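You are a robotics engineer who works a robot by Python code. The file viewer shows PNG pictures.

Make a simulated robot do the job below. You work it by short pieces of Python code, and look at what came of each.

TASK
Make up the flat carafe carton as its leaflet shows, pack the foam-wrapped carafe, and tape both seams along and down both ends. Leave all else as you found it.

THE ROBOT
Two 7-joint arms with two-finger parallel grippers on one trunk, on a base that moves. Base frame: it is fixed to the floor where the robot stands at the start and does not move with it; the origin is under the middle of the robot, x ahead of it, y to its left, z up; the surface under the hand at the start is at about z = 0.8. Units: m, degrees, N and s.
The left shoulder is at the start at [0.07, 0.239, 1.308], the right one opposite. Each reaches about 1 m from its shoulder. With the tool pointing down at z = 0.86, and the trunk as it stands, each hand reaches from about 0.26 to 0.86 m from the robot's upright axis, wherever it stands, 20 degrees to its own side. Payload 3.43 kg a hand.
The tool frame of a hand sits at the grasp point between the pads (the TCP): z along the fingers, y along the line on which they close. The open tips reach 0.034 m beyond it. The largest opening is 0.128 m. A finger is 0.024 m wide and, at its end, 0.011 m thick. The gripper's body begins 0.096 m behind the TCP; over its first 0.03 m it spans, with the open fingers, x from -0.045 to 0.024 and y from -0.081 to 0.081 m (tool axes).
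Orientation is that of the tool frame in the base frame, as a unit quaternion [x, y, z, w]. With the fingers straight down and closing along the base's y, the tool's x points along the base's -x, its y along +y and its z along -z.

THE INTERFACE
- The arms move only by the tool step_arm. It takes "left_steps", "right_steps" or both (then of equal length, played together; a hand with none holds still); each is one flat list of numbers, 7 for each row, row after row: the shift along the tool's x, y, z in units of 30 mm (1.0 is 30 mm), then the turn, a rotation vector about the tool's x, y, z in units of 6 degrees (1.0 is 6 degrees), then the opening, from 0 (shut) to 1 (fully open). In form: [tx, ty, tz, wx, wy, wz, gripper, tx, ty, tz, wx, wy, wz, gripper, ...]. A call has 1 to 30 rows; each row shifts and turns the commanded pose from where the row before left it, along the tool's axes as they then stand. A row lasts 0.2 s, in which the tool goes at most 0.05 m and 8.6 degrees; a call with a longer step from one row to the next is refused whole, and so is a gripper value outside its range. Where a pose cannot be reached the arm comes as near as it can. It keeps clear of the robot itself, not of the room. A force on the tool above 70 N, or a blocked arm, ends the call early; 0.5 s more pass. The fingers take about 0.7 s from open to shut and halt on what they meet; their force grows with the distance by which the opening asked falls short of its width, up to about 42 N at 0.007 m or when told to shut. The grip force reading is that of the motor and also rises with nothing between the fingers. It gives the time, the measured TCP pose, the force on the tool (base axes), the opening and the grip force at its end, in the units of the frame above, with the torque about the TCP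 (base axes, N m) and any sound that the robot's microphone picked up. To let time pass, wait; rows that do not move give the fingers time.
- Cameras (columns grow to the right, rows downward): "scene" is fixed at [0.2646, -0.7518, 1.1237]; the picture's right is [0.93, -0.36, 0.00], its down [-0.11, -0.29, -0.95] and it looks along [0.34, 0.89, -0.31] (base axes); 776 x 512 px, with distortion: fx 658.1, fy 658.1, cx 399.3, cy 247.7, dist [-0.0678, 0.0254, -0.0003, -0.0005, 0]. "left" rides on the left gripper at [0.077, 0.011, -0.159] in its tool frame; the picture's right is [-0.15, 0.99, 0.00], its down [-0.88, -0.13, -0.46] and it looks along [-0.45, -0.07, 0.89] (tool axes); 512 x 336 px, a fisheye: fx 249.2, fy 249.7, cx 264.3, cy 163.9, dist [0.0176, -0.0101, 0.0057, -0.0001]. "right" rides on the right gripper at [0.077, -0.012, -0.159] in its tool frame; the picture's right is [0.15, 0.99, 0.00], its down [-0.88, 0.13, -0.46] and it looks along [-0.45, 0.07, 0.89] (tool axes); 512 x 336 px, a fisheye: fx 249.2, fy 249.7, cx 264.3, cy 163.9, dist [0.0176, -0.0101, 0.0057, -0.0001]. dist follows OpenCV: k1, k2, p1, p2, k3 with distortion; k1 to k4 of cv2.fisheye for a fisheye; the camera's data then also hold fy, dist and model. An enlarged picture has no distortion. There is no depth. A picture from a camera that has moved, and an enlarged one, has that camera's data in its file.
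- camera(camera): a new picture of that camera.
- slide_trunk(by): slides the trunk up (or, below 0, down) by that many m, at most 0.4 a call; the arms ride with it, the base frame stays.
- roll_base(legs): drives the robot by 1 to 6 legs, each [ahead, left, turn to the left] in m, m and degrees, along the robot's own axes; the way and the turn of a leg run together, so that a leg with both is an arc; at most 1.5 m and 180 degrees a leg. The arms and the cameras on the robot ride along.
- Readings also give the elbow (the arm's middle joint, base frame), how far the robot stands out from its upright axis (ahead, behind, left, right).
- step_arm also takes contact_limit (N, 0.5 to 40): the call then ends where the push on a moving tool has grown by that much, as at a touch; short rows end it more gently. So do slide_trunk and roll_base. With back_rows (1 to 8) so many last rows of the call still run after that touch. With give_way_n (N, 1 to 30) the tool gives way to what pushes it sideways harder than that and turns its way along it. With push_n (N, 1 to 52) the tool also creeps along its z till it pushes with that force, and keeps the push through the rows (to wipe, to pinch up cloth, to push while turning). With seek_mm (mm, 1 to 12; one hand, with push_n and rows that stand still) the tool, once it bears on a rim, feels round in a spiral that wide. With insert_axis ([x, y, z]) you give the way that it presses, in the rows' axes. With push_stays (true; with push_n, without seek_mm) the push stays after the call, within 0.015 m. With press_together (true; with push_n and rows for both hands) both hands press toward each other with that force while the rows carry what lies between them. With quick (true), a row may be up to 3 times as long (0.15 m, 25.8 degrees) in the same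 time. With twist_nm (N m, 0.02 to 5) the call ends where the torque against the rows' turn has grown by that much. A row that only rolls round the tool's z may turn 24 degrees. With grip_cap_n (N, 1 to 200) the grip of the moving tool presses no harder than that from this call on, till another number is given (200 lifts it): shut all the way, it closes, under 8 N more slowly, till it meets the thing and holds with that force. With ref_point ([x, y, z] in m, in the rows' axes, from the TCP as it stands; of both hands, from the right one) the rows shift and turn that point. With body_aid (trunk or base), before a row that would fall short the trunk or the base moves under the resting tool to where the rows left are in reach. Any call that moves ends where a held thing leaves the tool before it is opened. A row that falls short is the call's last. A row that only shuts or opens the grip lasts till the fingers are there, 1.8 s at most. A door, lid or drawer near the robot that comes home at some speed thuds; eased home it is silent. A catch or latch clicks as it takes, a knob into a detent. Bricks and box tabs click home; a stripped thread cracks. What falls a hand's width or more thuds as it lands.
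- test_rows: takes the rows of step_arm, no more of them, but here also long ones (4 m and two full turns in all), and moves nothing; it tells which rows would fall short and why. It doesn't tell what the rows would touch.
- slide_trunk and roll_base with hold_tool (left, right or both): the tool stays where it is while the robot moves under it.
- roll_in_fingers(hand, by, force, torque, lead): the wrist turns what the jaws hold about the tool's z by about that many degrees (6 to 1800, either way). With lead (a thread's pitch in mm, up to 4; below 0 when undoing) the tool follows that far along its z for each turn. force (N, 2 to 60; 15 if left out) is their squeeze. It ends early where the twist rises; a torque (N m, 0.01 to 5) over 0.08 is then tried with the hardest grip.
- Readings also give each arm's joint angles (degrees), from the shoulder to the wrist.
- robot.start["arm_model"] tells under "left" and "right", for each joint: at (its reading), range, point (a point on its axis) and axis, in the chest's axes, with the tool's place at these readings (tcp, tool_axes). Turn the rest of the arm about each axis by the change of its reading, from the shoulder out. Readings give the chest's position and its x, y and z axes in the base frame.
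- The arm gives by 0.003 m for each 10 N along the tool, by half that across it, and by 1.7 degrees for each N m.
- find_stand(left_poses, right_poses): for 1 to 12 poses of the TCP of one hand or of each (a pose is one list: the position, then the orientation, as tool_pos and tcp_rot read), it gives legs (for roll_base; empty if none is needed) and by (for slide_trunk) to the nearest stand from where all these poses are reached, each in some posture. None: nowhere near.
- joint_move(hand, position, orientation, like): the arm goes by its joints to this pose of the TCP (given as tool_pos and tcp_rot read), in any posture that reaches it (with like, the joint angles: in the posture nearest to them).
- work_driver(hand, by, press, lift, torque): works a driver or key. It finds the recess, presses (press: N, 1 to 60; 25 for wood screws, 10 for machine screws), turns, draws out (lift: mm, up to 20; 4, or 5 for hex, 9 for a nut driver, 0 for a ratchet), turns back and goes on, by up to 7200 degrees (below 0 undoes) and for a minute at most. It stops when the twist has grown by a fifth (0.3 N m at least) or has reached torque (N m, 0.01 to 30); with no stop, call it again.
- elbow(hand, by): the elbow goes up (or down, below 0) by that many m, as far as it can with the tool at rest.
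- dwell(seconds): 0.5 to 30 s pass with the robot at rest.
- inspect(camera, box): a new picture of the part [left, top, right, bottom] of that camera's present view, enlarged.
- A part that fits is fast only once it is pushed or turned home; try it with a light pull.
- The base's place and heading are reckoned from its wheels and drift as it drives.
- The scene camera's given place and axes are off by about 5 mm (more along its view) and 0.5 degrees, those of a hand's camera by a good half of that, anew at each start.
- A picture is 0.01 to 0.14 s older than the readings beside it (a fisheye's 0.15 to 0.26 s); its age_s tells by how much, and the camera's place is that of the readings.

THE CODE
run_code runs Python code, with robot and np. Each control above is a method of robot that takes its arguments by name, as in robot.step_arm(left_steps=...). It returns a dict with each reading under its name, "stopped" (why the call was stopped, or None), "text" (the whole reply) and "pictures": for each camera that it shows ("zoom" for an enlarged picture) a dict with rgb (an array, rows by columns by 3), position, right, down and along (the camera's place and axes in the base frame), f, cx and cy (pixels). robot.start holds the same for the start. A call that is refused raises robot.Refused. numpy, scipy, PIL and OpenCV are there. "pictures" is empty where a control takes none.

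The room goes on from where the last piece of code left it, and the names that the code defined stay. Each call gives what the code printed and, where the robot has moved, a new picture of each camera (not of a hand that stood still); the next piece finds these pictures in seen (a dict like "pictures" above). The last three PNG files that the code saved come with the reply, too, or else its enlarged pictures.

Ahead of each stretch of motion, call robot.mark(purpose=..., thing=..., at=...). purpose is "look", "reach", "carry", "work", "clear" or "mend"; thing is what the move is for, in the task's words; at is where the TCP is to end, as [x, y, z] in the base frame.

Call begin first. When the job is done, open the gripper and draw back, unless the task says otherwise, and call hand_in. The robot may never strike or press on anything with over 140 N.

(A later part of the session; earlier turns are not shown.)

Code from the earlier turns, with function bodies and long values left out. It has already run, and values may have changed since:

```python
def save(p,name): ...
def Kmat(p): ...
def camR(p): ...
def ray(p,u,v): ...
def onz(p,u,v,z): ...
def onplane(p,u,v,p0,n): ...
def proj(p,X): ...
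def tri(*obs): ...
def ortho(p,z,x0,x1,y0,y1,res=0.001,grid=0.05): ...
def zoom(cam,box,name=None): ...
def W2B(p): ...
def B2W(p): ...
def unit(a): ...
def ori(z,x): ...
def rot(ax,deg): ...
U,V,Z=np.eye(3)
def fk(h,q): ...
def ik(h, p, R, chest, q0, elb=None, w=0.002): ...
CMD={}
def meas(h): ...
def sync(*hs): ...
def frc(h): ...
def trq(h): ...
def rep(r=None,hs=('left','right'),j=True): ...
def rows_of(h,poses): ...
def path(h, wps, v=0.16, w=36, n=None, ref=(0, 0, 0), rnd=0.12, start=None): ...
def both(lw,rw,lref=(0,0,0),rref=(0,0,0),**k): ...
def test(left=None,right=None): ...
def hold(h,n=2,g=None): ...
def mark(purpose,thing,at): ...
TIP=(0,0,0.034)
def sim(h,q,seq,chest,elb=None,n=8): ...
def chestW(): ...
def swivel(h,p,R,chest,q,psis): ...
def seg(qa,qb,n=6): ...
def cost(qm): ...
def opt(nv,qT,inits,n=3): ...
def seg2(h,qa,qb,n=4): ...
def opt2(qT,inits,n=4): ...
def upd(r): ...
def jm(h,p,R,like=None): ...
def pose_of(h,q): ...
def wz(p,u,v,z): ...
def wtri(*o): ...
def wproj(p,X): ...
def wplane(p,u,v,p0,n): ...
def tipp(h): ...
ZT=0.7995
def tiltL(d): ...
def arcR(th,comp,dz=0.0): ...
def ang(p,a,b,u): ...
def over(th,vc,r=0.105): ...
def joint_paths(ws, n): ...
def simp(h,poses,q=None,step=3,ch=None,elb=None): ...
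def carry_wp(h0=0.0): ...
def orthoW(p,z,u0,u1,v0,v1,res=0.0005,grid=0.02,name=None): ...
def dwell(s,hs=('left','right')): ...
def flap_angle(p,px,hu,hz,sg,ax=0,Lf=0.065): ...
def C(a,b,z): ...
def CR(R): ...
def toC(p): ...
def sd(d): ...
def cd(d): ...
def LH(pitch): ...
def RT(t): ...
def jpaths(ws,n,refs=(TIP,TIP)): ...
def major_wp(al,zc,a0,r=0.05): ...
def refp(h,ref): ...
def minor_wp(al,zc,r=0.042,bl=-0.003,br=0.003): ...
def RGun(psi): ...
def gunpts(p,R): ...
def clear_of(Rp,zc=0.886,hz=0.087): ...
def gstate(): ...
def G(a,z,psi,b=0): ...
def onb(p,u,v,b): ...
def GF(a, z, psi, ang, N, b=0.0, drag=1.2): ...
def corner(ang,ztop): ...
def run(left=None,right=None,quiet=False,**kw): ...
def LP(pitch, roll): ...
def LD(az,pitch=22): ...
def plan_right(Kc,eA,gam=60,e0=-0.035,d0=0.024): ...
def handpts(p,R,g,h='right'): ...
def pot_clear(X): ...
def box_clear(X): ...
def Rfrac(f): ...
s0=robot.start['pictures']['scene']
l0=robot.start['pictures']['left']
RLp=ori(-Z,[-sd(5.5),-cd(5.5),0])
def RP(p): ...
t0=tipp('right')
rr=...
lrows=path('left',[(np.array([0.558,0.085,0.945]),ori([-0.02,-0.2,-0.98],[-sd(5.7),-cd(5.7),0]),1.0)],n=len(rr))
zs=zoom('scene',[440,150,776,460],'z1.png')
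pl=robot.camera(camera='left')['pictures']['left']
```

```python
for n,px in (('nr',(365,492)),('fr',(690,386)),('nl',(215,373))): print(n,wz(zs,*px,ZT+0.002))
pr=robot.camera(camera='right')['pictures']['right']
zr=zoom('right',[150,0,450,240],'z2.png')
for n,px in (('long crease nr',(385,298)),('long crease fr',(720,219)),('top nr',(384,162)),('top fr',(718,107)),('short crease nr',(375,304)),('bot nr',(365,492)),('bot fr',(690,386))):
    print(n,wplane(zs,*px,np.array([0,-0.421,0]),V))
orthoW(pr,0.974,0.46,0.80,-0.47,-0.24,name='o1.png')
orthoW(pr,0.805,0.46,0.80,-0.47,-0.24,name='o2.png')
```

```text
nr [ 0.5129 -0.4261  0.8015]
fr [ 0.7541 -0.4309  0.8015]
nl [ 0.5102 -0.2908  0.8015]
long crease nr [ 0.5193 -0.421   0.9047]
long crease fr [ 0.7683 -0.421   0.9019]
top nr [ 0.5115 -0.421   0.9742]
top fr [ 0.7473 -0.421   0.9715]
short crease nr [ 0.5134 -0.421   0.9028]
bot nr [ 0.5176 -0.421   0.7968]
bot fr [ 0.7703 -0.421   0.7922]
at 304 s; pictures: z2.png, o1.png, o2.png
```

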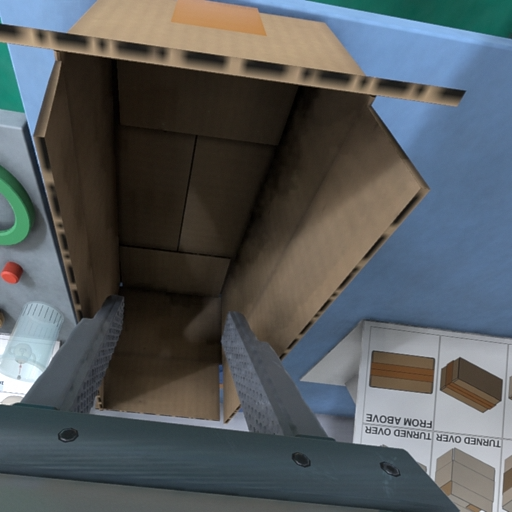

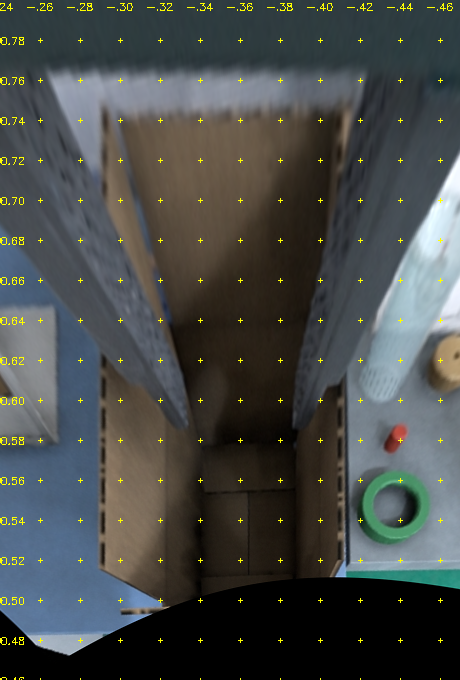

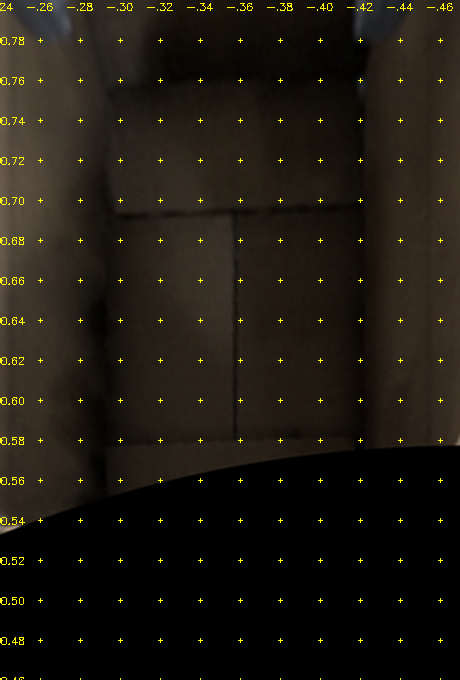

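```python
CF={'o':np.array([0.637,-0.357,0]),'yaw':0.0}
mark('reach','foam-wrapped carafe',[0.575,0.237,0.855])
r=robot.elbow(hand='left',by=-0.07); upd(r); rep(r,hs=('left',))
RLp=ori(-Z,[-sd(6),-cd(6),0])
rr=path('right',[(np.array([0.636,-0.356,0.930]),RP(60),0.7)],ref=TIP,n=4)
rr=rr+[(rr[-1][0],rr[-1][1],g) for g in (0.78,0.86,0.92,0.97,1.0,1.0,1.0)]
lrows=path('left',[(np.array([0.575,0.237,0.925]),RLp,1.0)],n=len(rr))
simp('left',lrows,step=3)
mark('work','carton long flaps',rr[-1][0])
r=run(left=lrows,right=rr)
pl=robot.camera(camera='left')['pictures']['left']
orthoW(pl,0.84,0.46,0.68,0.08,0.40,name='o1.png')
zs=zoom('scene',[260,130,440,260],'z1.png')
```

```text
t 305.1 stopped: None ['stops so far: 2']
  left [0.5573 0.0853 0.9465] z [-0.019 -0.199 -0.98 ] x [-0.095 -0.975  0.2  ] F [0.1 0.7 0.3] T [-0.05  0.03 -0.01] w 0.1259 0.1 err [0. 0. 0.] 0.0
     q [20.1, 46.6, -8.8, 113.6, 67.3, -113.5, 115.6] elb [0.271 0.241 1.034]
0 [  21.   46.  -10.  112.   67. -113.  115.] 0.0 [0.27 0.24 1.04] [0.56 0.14 1.18]
3 [  20.   48.   -8.  108.   63. -113.  108.] 0.0 [0.27 0.25 1.05] [0.57 0.17 1.17]
6 [  19.   50.   -6.  104.   59. -112.  101.] 0.0 [0.26 0.26 1.05] [0.57 0.2  1.17]
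9 [  19.   51.   -4.   99.   54. -112.   95.] 0.0 [0.26 0.27 1.06] [0.57 0.23 1.16]
10 [  19.   51.   -4.   99.   54. -111.   94.] 0.0 [0.25 0.27 1.06] [0.58 0.24 1.16]
t 307.6 stopped: None ["left joints allow a turn about the tool's z of: [280.0, -80.0]", "right joints allow a turn about the tool's z of: [110.0, -310.0]", 'stops so far: 2']
  left [0.5756 0.2368 0.9243] z [ 0.005 -0.003 -1.   ] x [-0.107 -0.994  0.003] F [-0.1  0.7 -0.5] T [0.02 0.03 0.  ] w 0.1259 0.1 err [ 0.6 -0.2 -0.7] 0.4
     q [22.2, 63.4, -20.4, 100.0, 66.4, -97.5, 102.1] elb [0.242 0.313 1.127]
  right [ 0.6179 -0.3562  0.9663] z [ 0.503 -0.021 -0.864] x [-0.864 -0.018 -0.503] F [-0.4 -0.9 13.6] T [-1.05 -0.04 -0.05] w 0.1256 0.1 err [-1.1 -0.2  6.9] 1.6
     q [83.6, 22.2, -106.4, 123.3, 45.3, -87.3, 106.8] elb [ 0.542 -0.679  1.254]
at 308 s; pictures: scene, right, left, o1.png, z1.png
```

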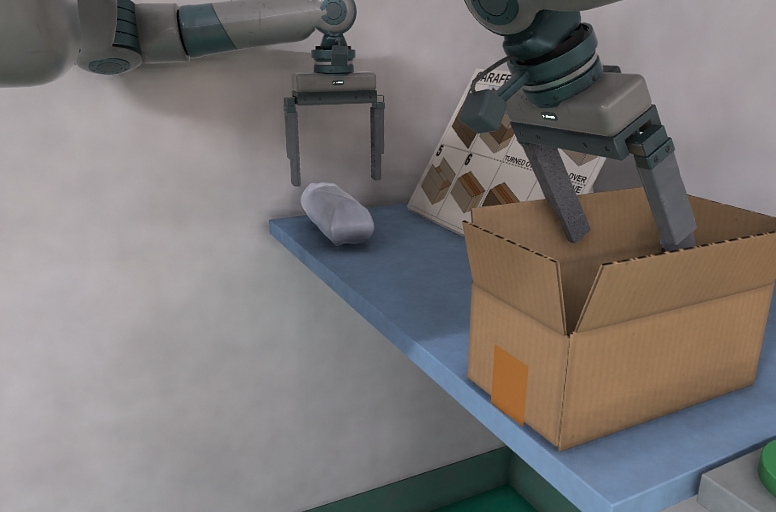

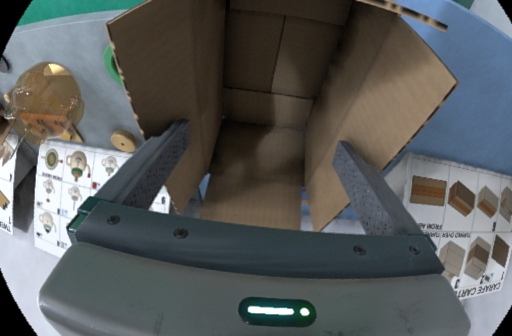

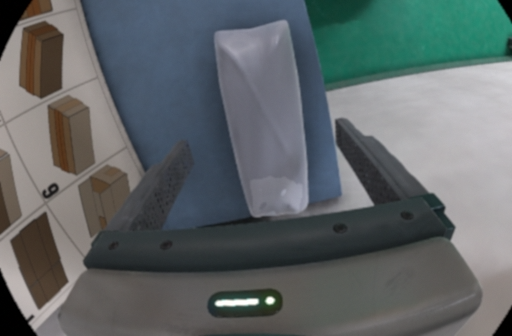

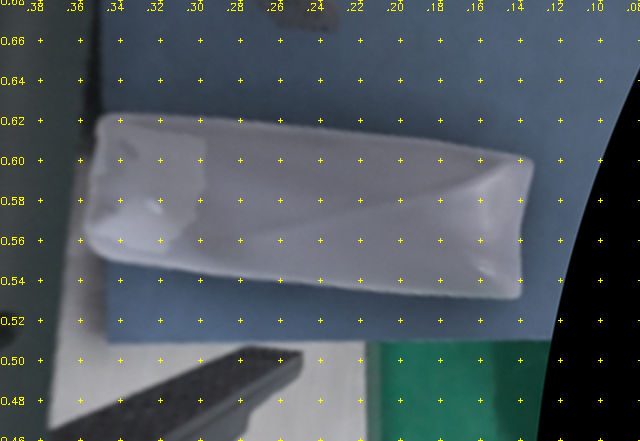

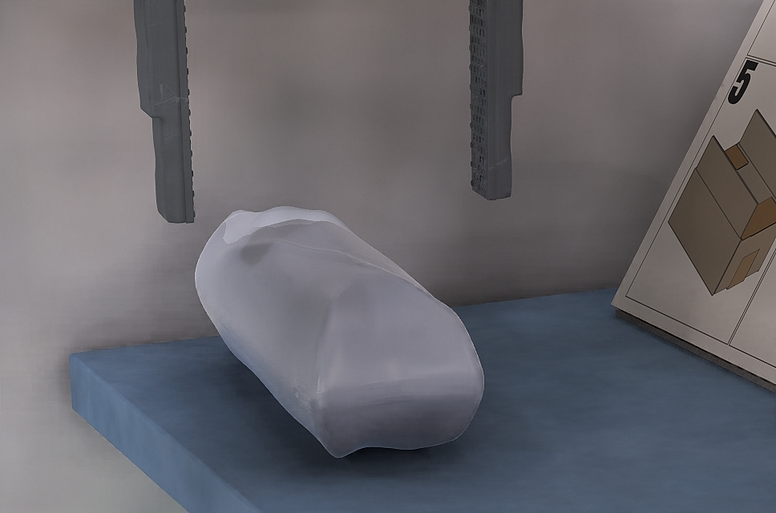

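```python
p=robot.camera(camera='scene')['pictures']['scene']
for n,px in (('right top',(602,263)),('left top',(471,209)),('r crease',(574,333))): print(n,wplane(p,*px,np.array([0.5115,0,0]),U))
zs2=zoom('scene',[520,160,776,330],'z1.png')
zr=zoom('right',[90,0,300,220],'z2.png')
pr=robot.camera(camera='right')['pictures']['right']
orthoW(pr,0.971,0.46,0.80,-0.48,-0.24,name='o1.png')
```

```text
right top [ 0.5115 -0.4524  0.9726]
left top [ 0.5115 -0.2832  0.9719]
r crease [ 0.5115 -0.4311  0.9099]
at 308 s; pictures: z1.png, z2.png, o1.png
```

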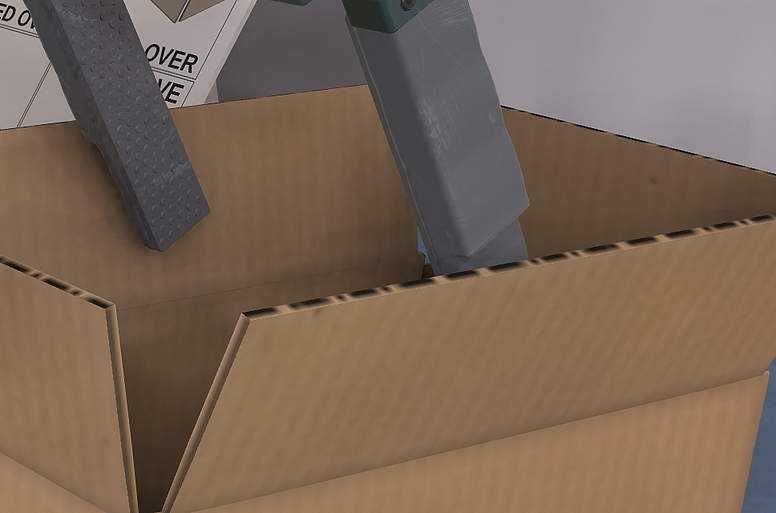

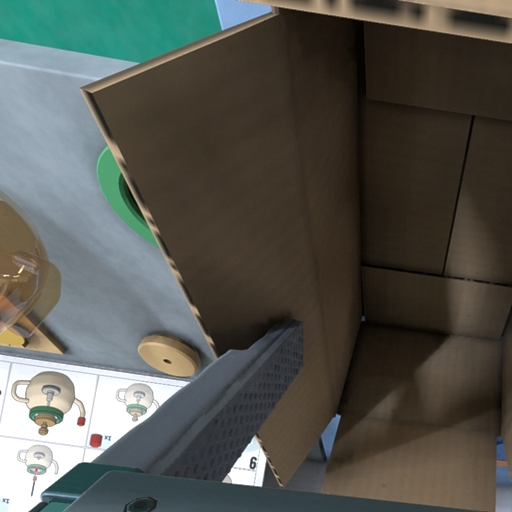

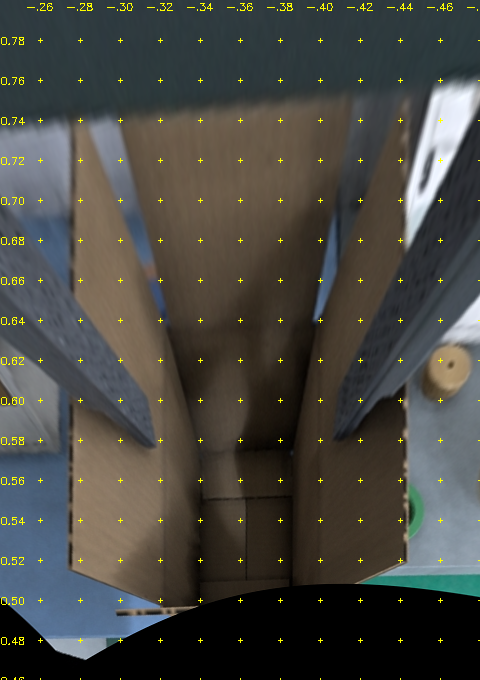

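```python
RLp=ori(-Z,[-sd(6.3),-cd(6.3),0])
mark('reach','foam-wrapped carafe',[0.5775,0.239,0.856])
lrows=path('left',[(np.array([0.5775,0.239,0.856]),RLp,1.0)],n=6)
rr=[(CMD['right'][0],CMD['right'][1],g) for g in (0.9,0.8,0.74,0.74,0.74,0.74)]
r=run(left=lrows,right=rr)
pr=robot.camera(camera='right')['pictures']['right']
orthoW(pr,0.973,0.46,0.80,-0.48,-0.24,name='o1.png')
zs=zoom('scene',[260,130,440,260],'z1.png')
```

```text
t 309.4 stopped: None ["left joints allow a turn about the tool's z of: [270.0, -90.0]", "right joints allow a turn about the tool's z of: [110.0, -310.0]", 'stops so far: 2']
  left [0.578  0.2373 0.8568] z [ 0.006 -0.001 -1.   ] x [-0.113 -0.994 -0.   ] F [-0.3  0.4  0. ] T [0.03 0.02 0.05] w 0.1259 0.1 err [ 0.5 -1.7  0.8] 0.4
     q [19.1, 59.9, -22.6, 94.6, 61.5, -91.2, 98.8] elb [0.243 0.296 1.101]
  right [ 0.6182 -0.3568  0.9612] z [ 0.499 -0.    -0.867] x [-0.867 -0.001 -0.499] F [ 0.5 -0.1 -0.4] T [0.02 0.03 0.02] w 0.0953 0.0 err [-0.8 -0.8  1.8] 0.1
     q [82.8, 23.0, -106.2, 123.5, 44.3, -86.0, 107.3] elb [ 0.54  -0.685  1.243]
at 309 s; pictures: scene, right, left, o1.png, z1.png
```

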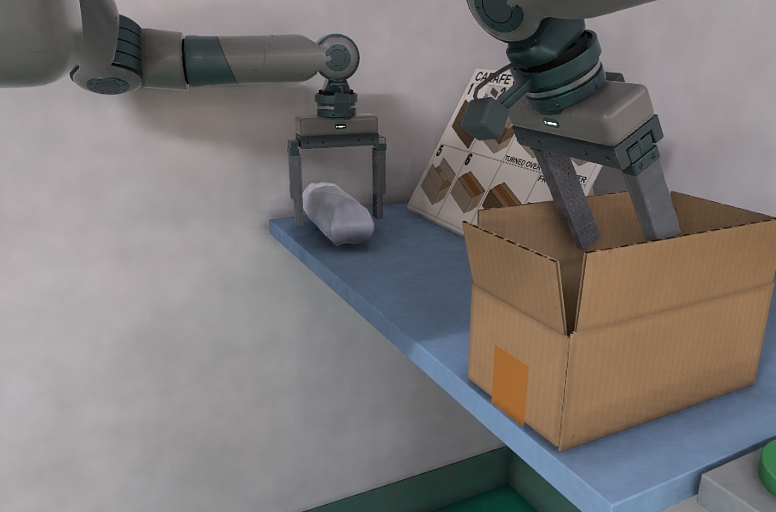

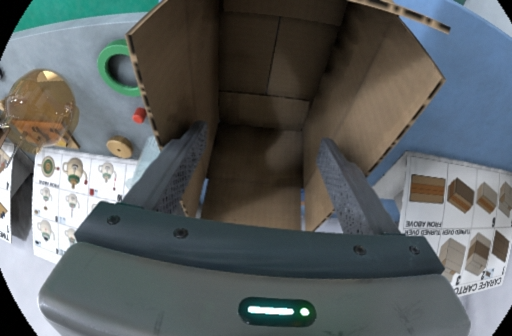

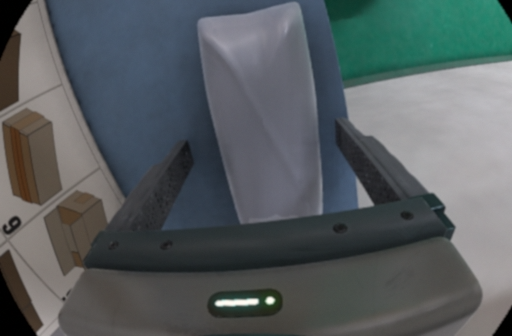

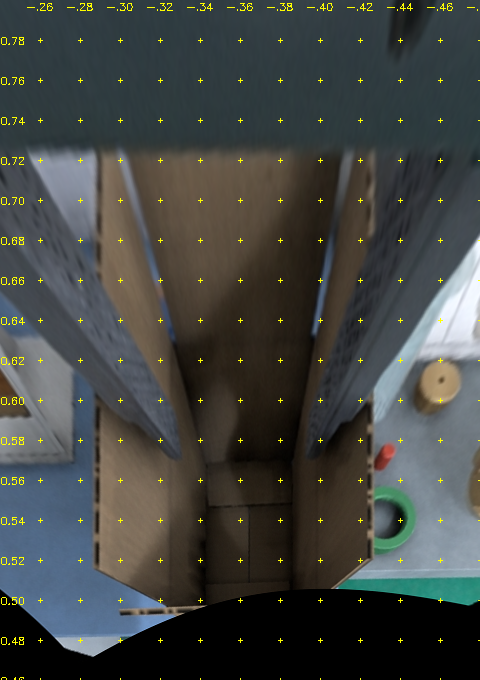

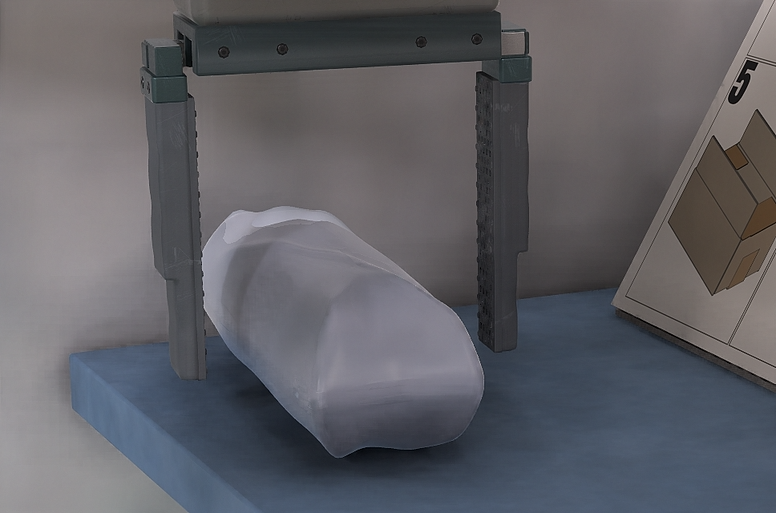

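```python
mark('work','carton long flaps',np.array([0.636,-0.357,0.926])-RP(60).apply(TIP))
rr=path('right',[(np.array([0.636,-0.356,0.925]),RP(60),0.76)],ref=TIP,n=2)
rr=rr+[(rr[-1][0],rr[-1][1],g) for g in (0.8,0.86,0.91,0.96,1.0,1.0,1.0)]
r=run(right=rr)
pr=robot.camera(camera='right')['pictures']['right']
orthoW(pr,0.965,0.46,0.80,-0.48,-0.24,name='o1.png')
```

```text
t 316.5 stopped: None ["right joints allow a turn about the tool's z of: [120.0, -310.0]", 'stops so far: 2']
  right [ 0.6179 -0.3571  0.9561] z [ 0.499 -0.002 -0.867] x [-0.867 -0.002 -0.499] F [-0.5 -0.4 -0.8] T [ 0.04 -0.02 -0.04] w 0.1227 0.1 err [-1.1 -1.1  1.7] 0.2
     q [83.0, 22.7, -107.3, 123.2, 44.0, -85.5, 107.8] elb [ 0.541 -0.684  1.246]
at 317 s; pictures: scene, right, o1.png
```

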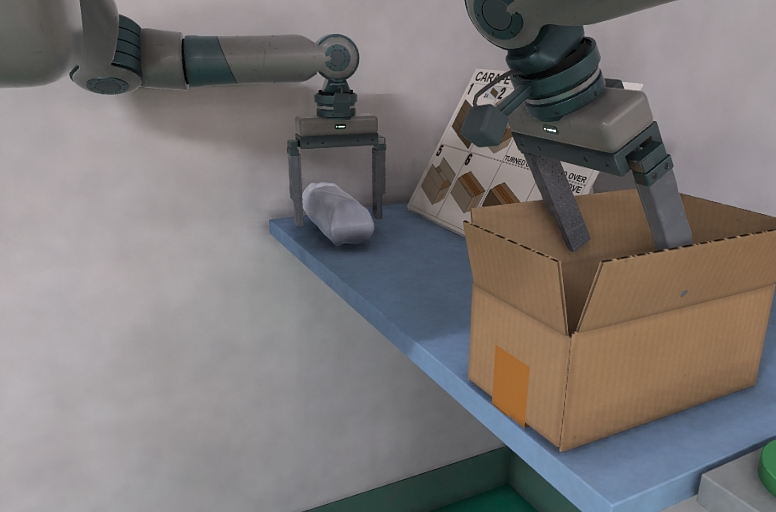

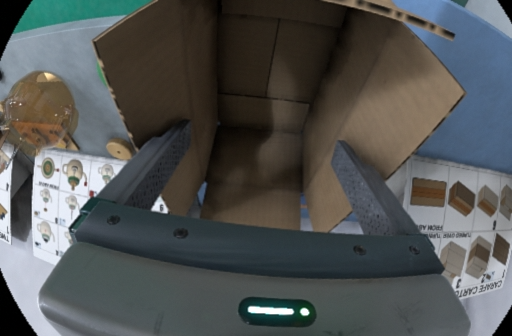

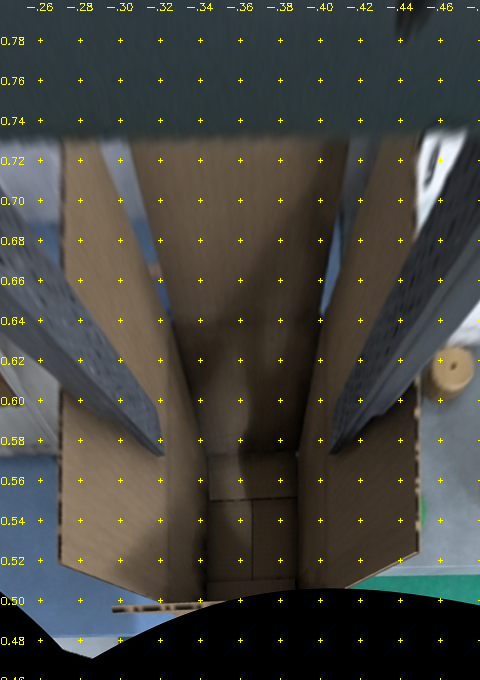

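```python
def RS(t): return ori([0,sd(t),-cd(t)],[0,-cd(t),-sd(t)])
rr=[(CMD['right'][0],CMD['right'][1],g) for g in (0.88,0.75,0.7)]
rr=rr+path('right',[(np.array([0.636,-0.358,1.01]),RP(70),0.7),(np.array([0.69,-0.52,1.035]),RS(15),1.0)],ref=TIP,start=rr[-1],w=34)
print(len(rr)); test(right=rr); simp('right',rr,step=4)
gl=list(np.linspace(0.93,0.55,6))+[0.3]+[0.0]*(len(rr)-7)
lrows=[(CMD['left'][0]+np.array([0,0,0.002])*min(1,(i+1)/3),CMD['left'][1],g) for i,g in enumerate(gl)]
mark('reach','foam-wrapped carafe',[0.5775,0.239,0.858])
r=run(left=lrows,right=rr,grip_cap_n=18)
zs=zoom('scene',[260,130,440,260],'z1.png')
```

```text
22
TEST every row is in reach
0 [  83.   23. -107.  122.   44.  -84.  107.] 0.0 [ 0.54 -0.68  1.25] [ 0.5  -0.36  1.16]
4 [  86.   24. -104.  122.   52.  -84.  104.] 0.0 [ 0.54 -0.69  1.27] [ 0.52 -0.36  1.2 ]
8 [ 92.  31. -99. 120.  68. -79.  80.] 0.0 [ 0.52 -0.73  1.31] [ 0.56 -0.4   1.27]
12 [ 93.  40. -99. 117.  77. -70.  41.] 0.0 [ 0.48 -0.79  1.32] [ 0.59 -0.48  1.28]
16 [ 93.  46. -98. 109.  90. -68.  -0.] 0.0 [ 0.46 -0.83  1.32] [ 0.64 -0.54  1.29]
20 [ 92.  47. -95.  99. 100. -74. -37.] 0.0 [ 0.45 -0.83  1.32] [ 0.69 -0.59  1.3 ]
21 [ 92.  47. -95.  98. 101. -75. -40.] 0.0 [ 0.45 -0.83  1.32] [ 0.69 -0.59  1.3 ]
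t 323.4 stopped: None ["left joints allow a turn about the tool's z of: [270.0, -90.0]", "right joints allow a turn about the tool's z of: [230.0, -130.0]", 'stops so far: 2']
  left [0.5779 0.2378 0.8572] z [ 0.002  0.004 -1.   ] x [-0.113 -0.994 -0.004] F [ 0.5 -0.2  0.1] T [-0.   -0.03 -0.01] w 0.0794 17.7 err [ 0.4 -1.2 -0.8] 0.3
     q [19.1, 59.9, -22.7, 94.6, 61.4, -91.3, 98.8] elb [0.242 0.298 1.103]
  right [ 0.6894 -0.5302  1.0682] z [-0.001  0.261 -0.965] x [-0.001 -0.965 -0.261] F [ 0.2 -0.2  0.9] T [ 0.01  0.02 -0.02] w 0.128 0.0 err [-0.6 -1.4  0.4] 0.2
     q [93.3, 47.1, -96.1, 99.5, 101.2, -74.1, -39.7] elb [ 0.451 -0.838  1.323]
at 323 s; pictures: scene, right, left, z1.png
```

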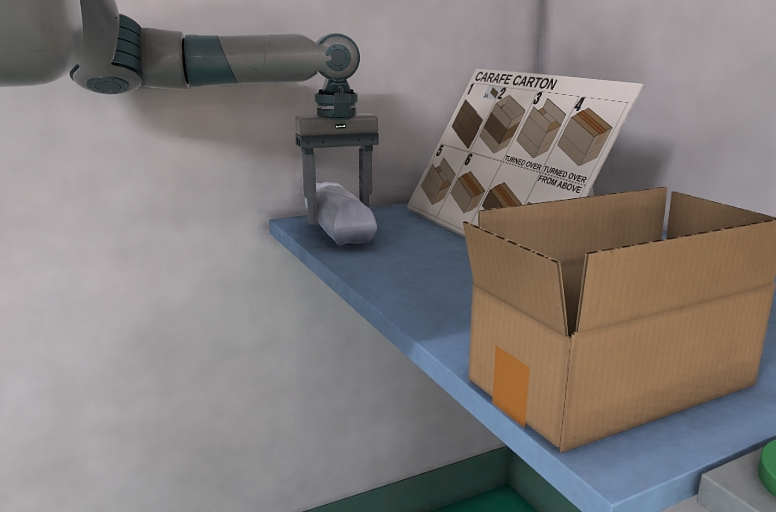

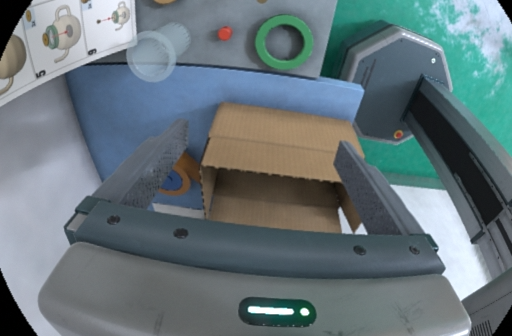

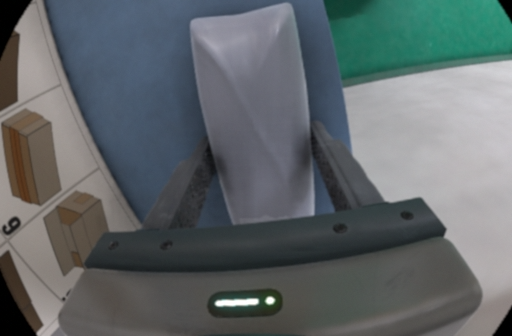

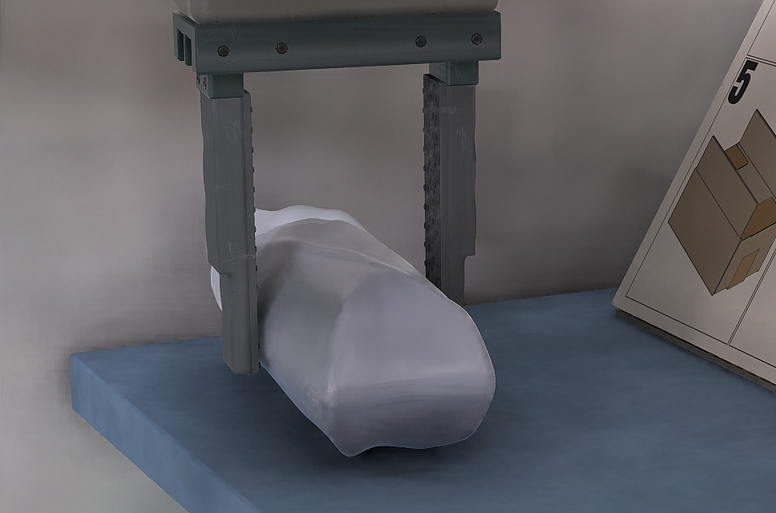

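```python
mark('carry','foam-wrapped carafe',[0.637,-0.357,0.863])
RLc=ori(-Z,-U)
def RLy(f): return rot(Z,-83.7*f)*RLp
print((RLy(1)*RLc.inv()).magnitude())
r=run(left=path('left',[(np.array([0.578,0.228,0.885]),RLp,0.0)],n=4))
F=frc('left');T=trq('left')
if abs(F[2])<9 and np.linalg.norm(T)<0.2:
    lrows=path('left',[(np.array([0.59,0.08,0.95]),RLy(0.25),0.0),(np.array([0.62,-0.18,1.06]),RLy(0.88),0.0),(np.array([0.637,-0.357,1.055]),RLc,0.0)],v=0.17)
    print(len(lrows)); test(left=lrows); simp('left',lrows,step=4)
    r=run(left=lrows)
    pl=robot.camera(camera='left')['pictures']['left']
    orthoW(pl,0.973,0.46,0.80,-0.48,-0.24,name='o1.png')
    orthoW(pl,1.037,0.46,0.80,-0.48,-0.24,name='o2.png')
```

```text
1.1102230246251565e-16
t 324.7 stopped: None ["left joints allow a turn about the tool's z of: [280.0, -80.0]", 'stops so far: 2']
  left [0.5782 0.2278 0.8856] z [ 0.002  0.004 -1.   ] x [-0.113 -0.994 -0.004] F [ 0.2 -0.9 -3.6] T [-0.01  0.   -0.01] w 0.0794 17.6 err [ 0.2 -0.2  0.6] 0.3
     q [20.5, 60.9, -21.9, 98.2, 62.9, -94.7, 101.4] elb [0.246 0.303 1.112]
21
TEST every row is in reach
0 [ 22.  60. -24.  98.  63. -95. 101.] 0.0 [0.25 0.3  1.11] [0.58 0.22 1.13]
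4 [  32.   54.  -31.  109.   63. -106.  102.] 0.0 [0.3  0.27 1.1 ] [0.59 0.11 1.17]
8 [  45.   43.  -40.  115.   66. -115.   96.] 0.0 [0.39 0.21 1.09] [ 0.6  -0.01  1.23]
12 [  61.   33.  -55.  113.   73. -115.   89.] 0.0 [0.47 0.14 1.14] [ 0.61 -0.13  1.28]
16 [  68.   18.  -62.  104.   73. -114.   83.] 0.0 [0.53 0.04 1.17] [ 0.63 -0.26  1.29]
20 [  70.    6.  -66.   93.   70. -112.   79.] 0.0 [ 0.55 -0.05  1.18] [ 0.64 -0.36  1.29]
t 330.1 stopped: None ["left joints allow a turn about the tool's z of: [250.0, -90.0]", 'stops so far: 2']
  left [ 0.6351 -0.3567  1.0521] z [ 0.008  0.002 -1.   ] x [-1.     0.002 -0.008] F [ 0.3  0.5 -2.7] T [-0.03  0.01 -0.03] w 0.0794 17.7 err [-1.9  0.3 -2.9] 0.5
     q [81.9, 9.8, -81.3, 95.4, 81.9, -97.9, 84.2] elb [ 0.559 -0.026  1.25 ]
at 330 s; pictures: scene, left, o1.png, o2.png
```

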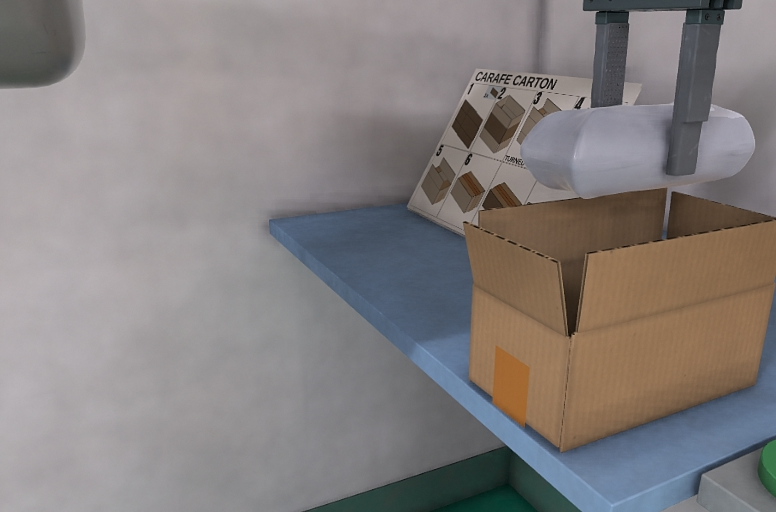

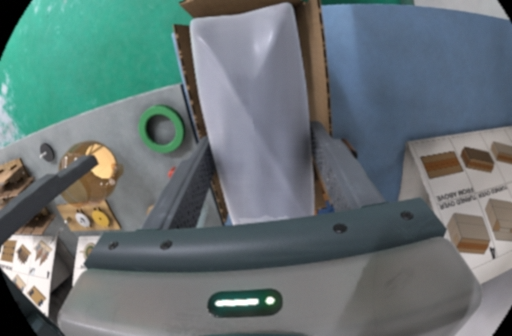

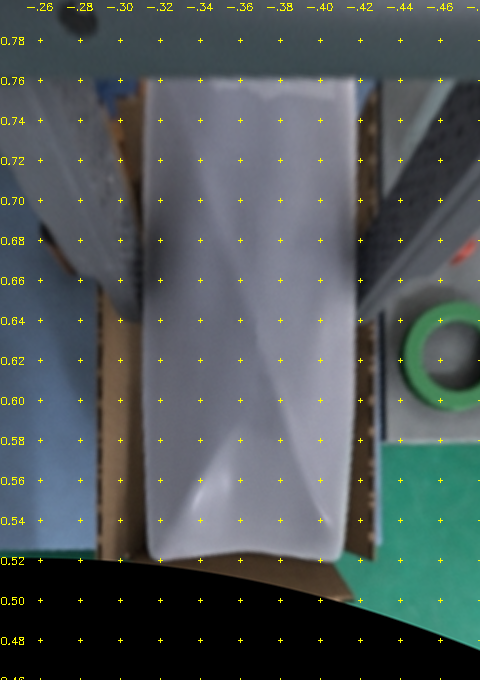

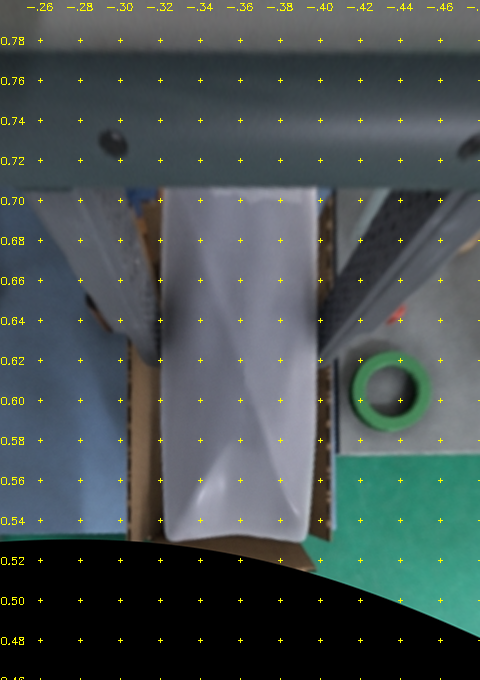

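```python
lrows=path('left',[(np.array([0.6395,-0.356,0.892]),RLc,0.0)],v=0.085)
r=run(left=lrows)
pl=robot.camera(camera='left')['pictures']['left']
orthoW(pl,0.974,0.50,0.70,-0.46,-0.25,res=0.00025,name='o1.png')
zs=zoom('scene',[540,130,776,290],'z1.png')
```

```text
t 332.9 stopped: None ["left joints allow a turn about the tool's z of: [250.0, -110.0]", 'stops so far: 2']
  left [ 0.6375 -0.3575  0.8894] z [ 0.004  0.004 -1.   ] x [-1.     0.002 -0.004] F [-0.3 -0.3 -3.9] T [0.   0.   0.02] w 0.0794 18.1 err [-2.  -1.5 -2.6] 0.3
     q [69.9, 9.1, -89.4, 88.2, 69.6, -86.8, 79.5] elb [ 0.541 -0.032  1.157]
at 333 s; pictures: scene, left, o1.png, z1.png
```

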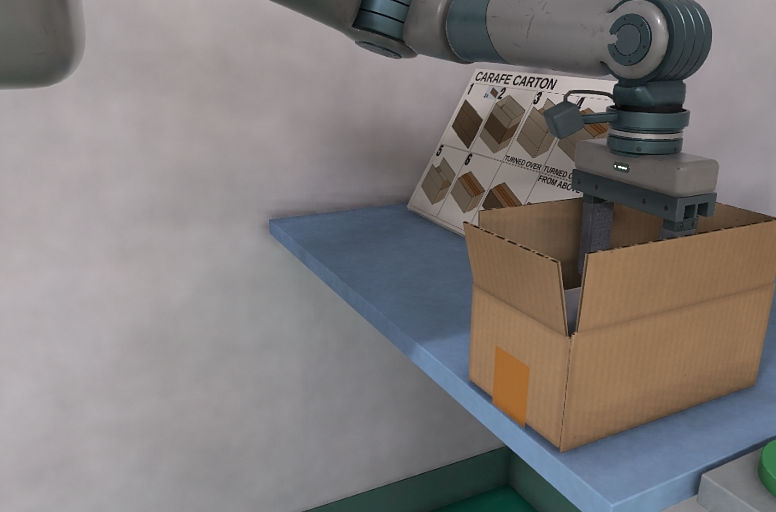

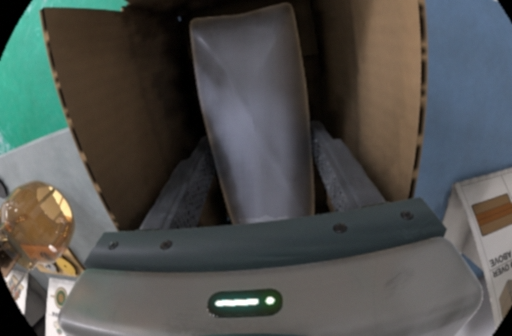

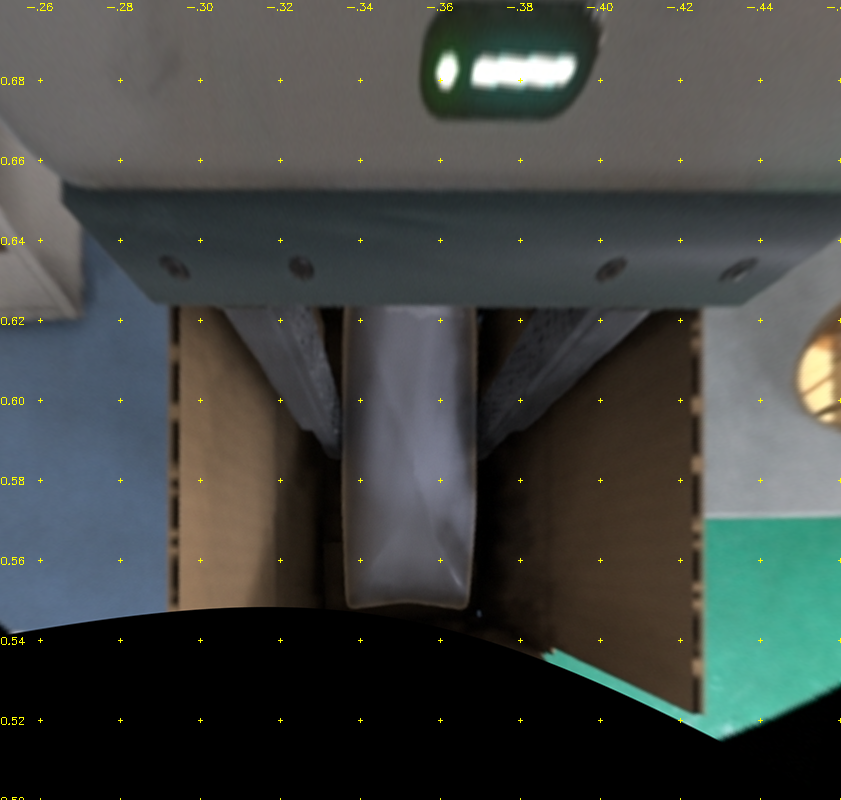

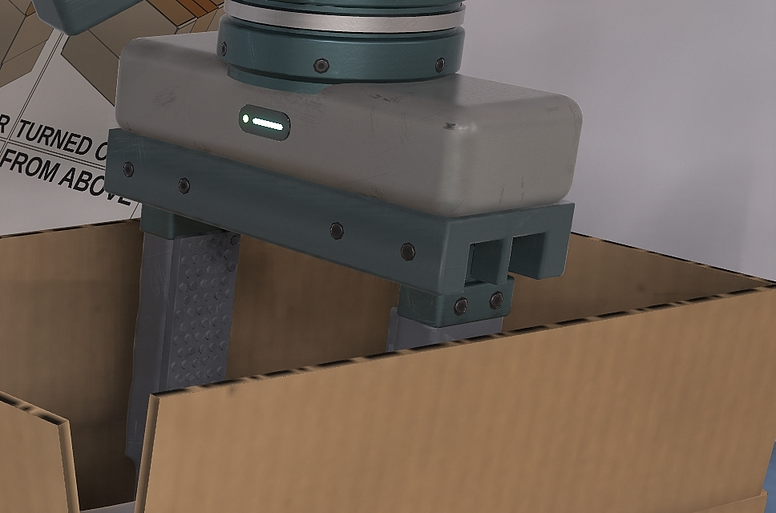

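```python
lrows=path('left',[(np.array([0.6400,-0.3553,0.858]),RLc,0.0)],v=0.022)
r=run(left=lrows,contact_limit=3.2)
r=dwell(0.5) if False else r
pl=robot.camera(camera='left')['pictures']['left']
zs=zoom('scene',[540,130,776,290],'z1.png')
```

```text
t 335.3 stopped: stopped in row 10 (left hand): the force on the tool changed by as much as was asked; the commanded pose now lies on the row's line, as far along as the tool got ["left joints allow a turn about the tool's z of: [250.0, -120.0]", 'stops so far: 2', "stopped in row 10 (left hand): the force on the tool changed by as much as was asked; the commanded pose now lies on the row's line, as far along as the tool got"]
  left [ 0.6374 -0.3559  0.864 ] z [ 0.004  0.004 -1.   ] x [-1.     0.002 -0.004] F [ 0.3  0.7 -2.1] T [0.   0.03 0.01] w 0.0794 17.7 err [-2.6 -0.6  6. ] 0.3
     q [67.8, 8.8, -90.2, 86.3, 67.7, -85.2, 78.4] elb [ 0.535 -0.033  1.142]
at 335 s; pictures: scene, left, z1.png
```

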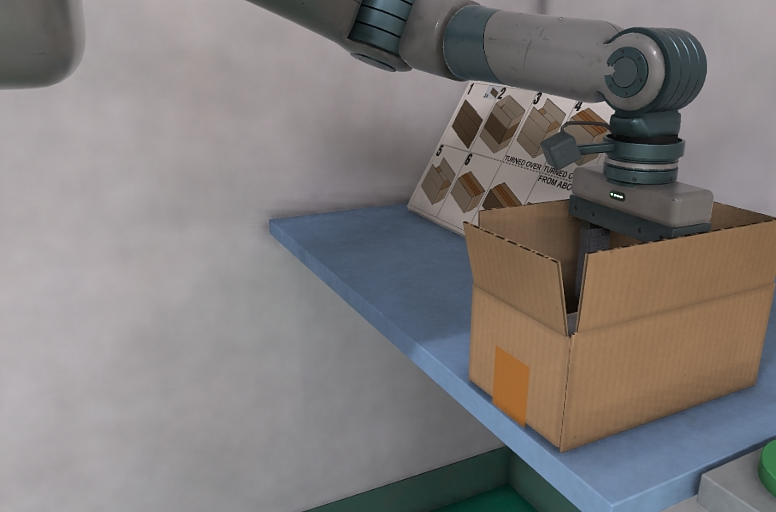

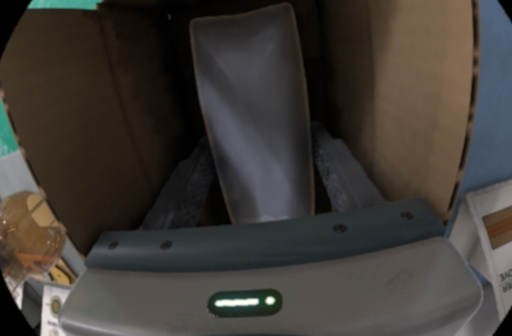

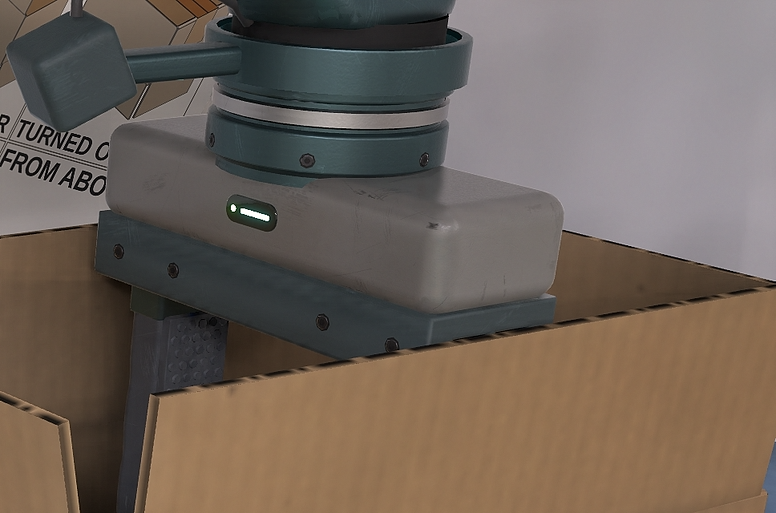

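```python
sync('left')
CF={'o':np.array([0.638,-0.357,0]),'yaw':0.0}
ZS=0.9025
RLn=rot(U,-10)*RP(60)
print(RLn.as_matrix()[:,2])
RRs=RS(8)
def Lminor(th,b=-0.005,off=0.0):
    d=np.array([sd(th),cd(th)]);n=np.array([-cd(th),sd(th)]); e=np.array([sd(60),cd(60)])*0.012
    if th<=60: c=np.array([-0.1225,ZS])+0.048*d+(0.003+off)*n-e
    else: c=np.array([-0.1225,ZS])+0.024*d+(0.003+off)*n+e
    return C(c[0],b,c[1])
def Rminor(th,b=-0.022,off=0.0):
    d=np.array([-sd(th),cd(th)]);n=np.array([cd(th),sd(th)])
    c=np.array([0.1225,ZS])+0.054*d+(0.0015+off)*n+np.array([-0.064,0.0017])
    return C(c[0],b,c[1])
t0=tipp('left')
l1=[(CMD['left'][0],CMD['left'][1],g) for g in (0.66,0.69,0.69,0.69)]
l2=path('left',[(np.r_[t0[:2],0.965],RLc,0.69),(C(-0.03,0,1.005),RP(84),0.5),(C(-0.165,-0.005,0.998),RLn,0.0),(C(-0.167,-0.005,0.945),RLn,0.0)],ref=TIP,start=l1[-1],v=0.11)
lrows=l1+l2
r2=path('right',[(C(0.072,-0.035,1.005),RRs,1.0),(C(0.072,-0.022,0.985),RRs,1.0)],ref=TIP,n=9)
rr=hold('right',len(lrows)-9)+r2
print(len(lrows)); test(left=lrows,right=rr); simp('left',lrows,step=4)
from scipy.spatial.distance import cdist
print([round(cdist(handpts(a[0],a[1],a[2],'left'),handpts(b[0],b[1],b[2] if b[2] is not None else 1.0,'right')).min(),3) for a,b in zip(lrows,rr)])
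```

```text
[ 0.5    -0.1504 -0.8529]
24
TEST every row is in reach
0 [ 68.   8. -90.  85.  68. -85.  78.] 0.0 [ 0.54 -0.04  1.14] [ 0.64 -0.36  1.1 ]
4 [ 68.   8. -90.  86.  68. -86.  78.] 0.0 [ 0.54 -0.04  1.15] [ 0.64 -0.36  1.11]
8 [ 71.   9. -83.  91.  72. -94.  80.] 0.0 [ 0.55 -0.03  1.17] [ 0.64 -0.36  1.19]
12 [  75.   10.  -78.  101.   73. -101.   88.] 0.0 [ 0.55 -0.03  1.2 ] [ 0.59 -0.36  1.26]
16 [  73.   11.  -82.  124.   60. -105.  108.] 0.0 [ 0.55 -0.02  1.19] [ 0.46 -0.34  1.26]
20 [  69.    5.  -92.  140.   43. -115.  125.] 0.0 [ 0.54 -0.06  1.15] [ 0.34 -0.32  1.22]
23 [  66.    7.  -98.  138.   35. -111.  125.] 0.0 [ 0.53 -0.05  1.13] [ 0.34 -0.32  1.18]
[np.float64(0.084), np.float64(0.084), np.float64(0.084), np.float64(0.084), np.float64(0.082), np.float64(0.08), np.float64(0.081), np.float64(0.081), np.float64(0.081), np.float64(0.087), np.float64(0.089), np.float64(0.087), np.float64(0.092), np.float64(0.099), np.float64(0.109), np.float64(0.115), np.float64(0.12), np.float64(0.121), np.float64(0.128), np.float64(0.141), np.float64(0.152), np.float64(0.155), np.float64(0.157), np.float64(0.157)]
at 335 s; pictures: scene
```

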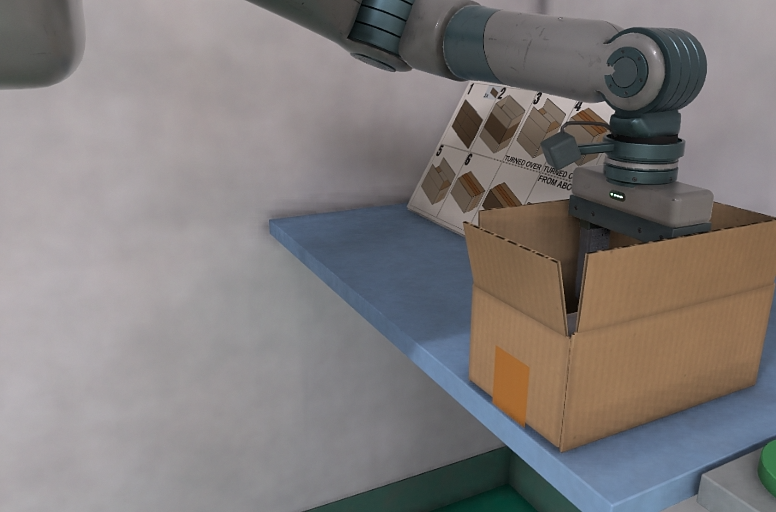

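```python
mark('reach','carton short flaps',lrows[-1][0])
r=run(left=lrows,right=rr)
pr=robot.camera(camera='right')['pictures']['right']
pl=robot.camera(camera='left')['pictures']['left']
orthoW(pr,0.9025,0.46,0.80,-0.48,-0.24,name='o1.png')
orthoW(pr,0.968,0.46,0.80,-0.48,-0.24,name='o2.png')
zs=zoom('scene',[440,130,776,460],'z1.png')
```

```text
t 342.1 stopped: None ["left joints allow a turn about the tool's z of: [140.0, -50.0]", "right joints allow a turn about the tool's z of: [200.0, -140.0]", 'stops so far: 2']
  left [ 0.4559 -0.3561  0.9737] z [ 0.499 -0.151 -0.853] x [-0.867 -0.086 -0.492] F [-0.3  0.  -0.1] T [-0.02 -0.02 -0.01] w 0.0082 0.1 err [ 1.9  0.8 -0.3] 0.1
     q [81.3, 3.0, -109.9, 138.4, 42.0, -100.0, 140.0] elb [ 0.559 -0.075  1.228]
  right [ 0.7084 -0.3838  1.0201] z [-0.     0.146 -0.989] x [ 0.001 -0.989 -0.146] F [ 0.1  0.2 -0.5] T [0.   0.03 0.01] w 0.128 0.1 err [-1.6 -0.   1.4] 0.4
     q [92.7, 26.0, -101.6, 92.1, 95.4, -71.9, -25.4] elb [ 0.534 -0.705  1.316]
at 342 s; pictures: scene, right, left, o1.png, o2.png, z1.png
```

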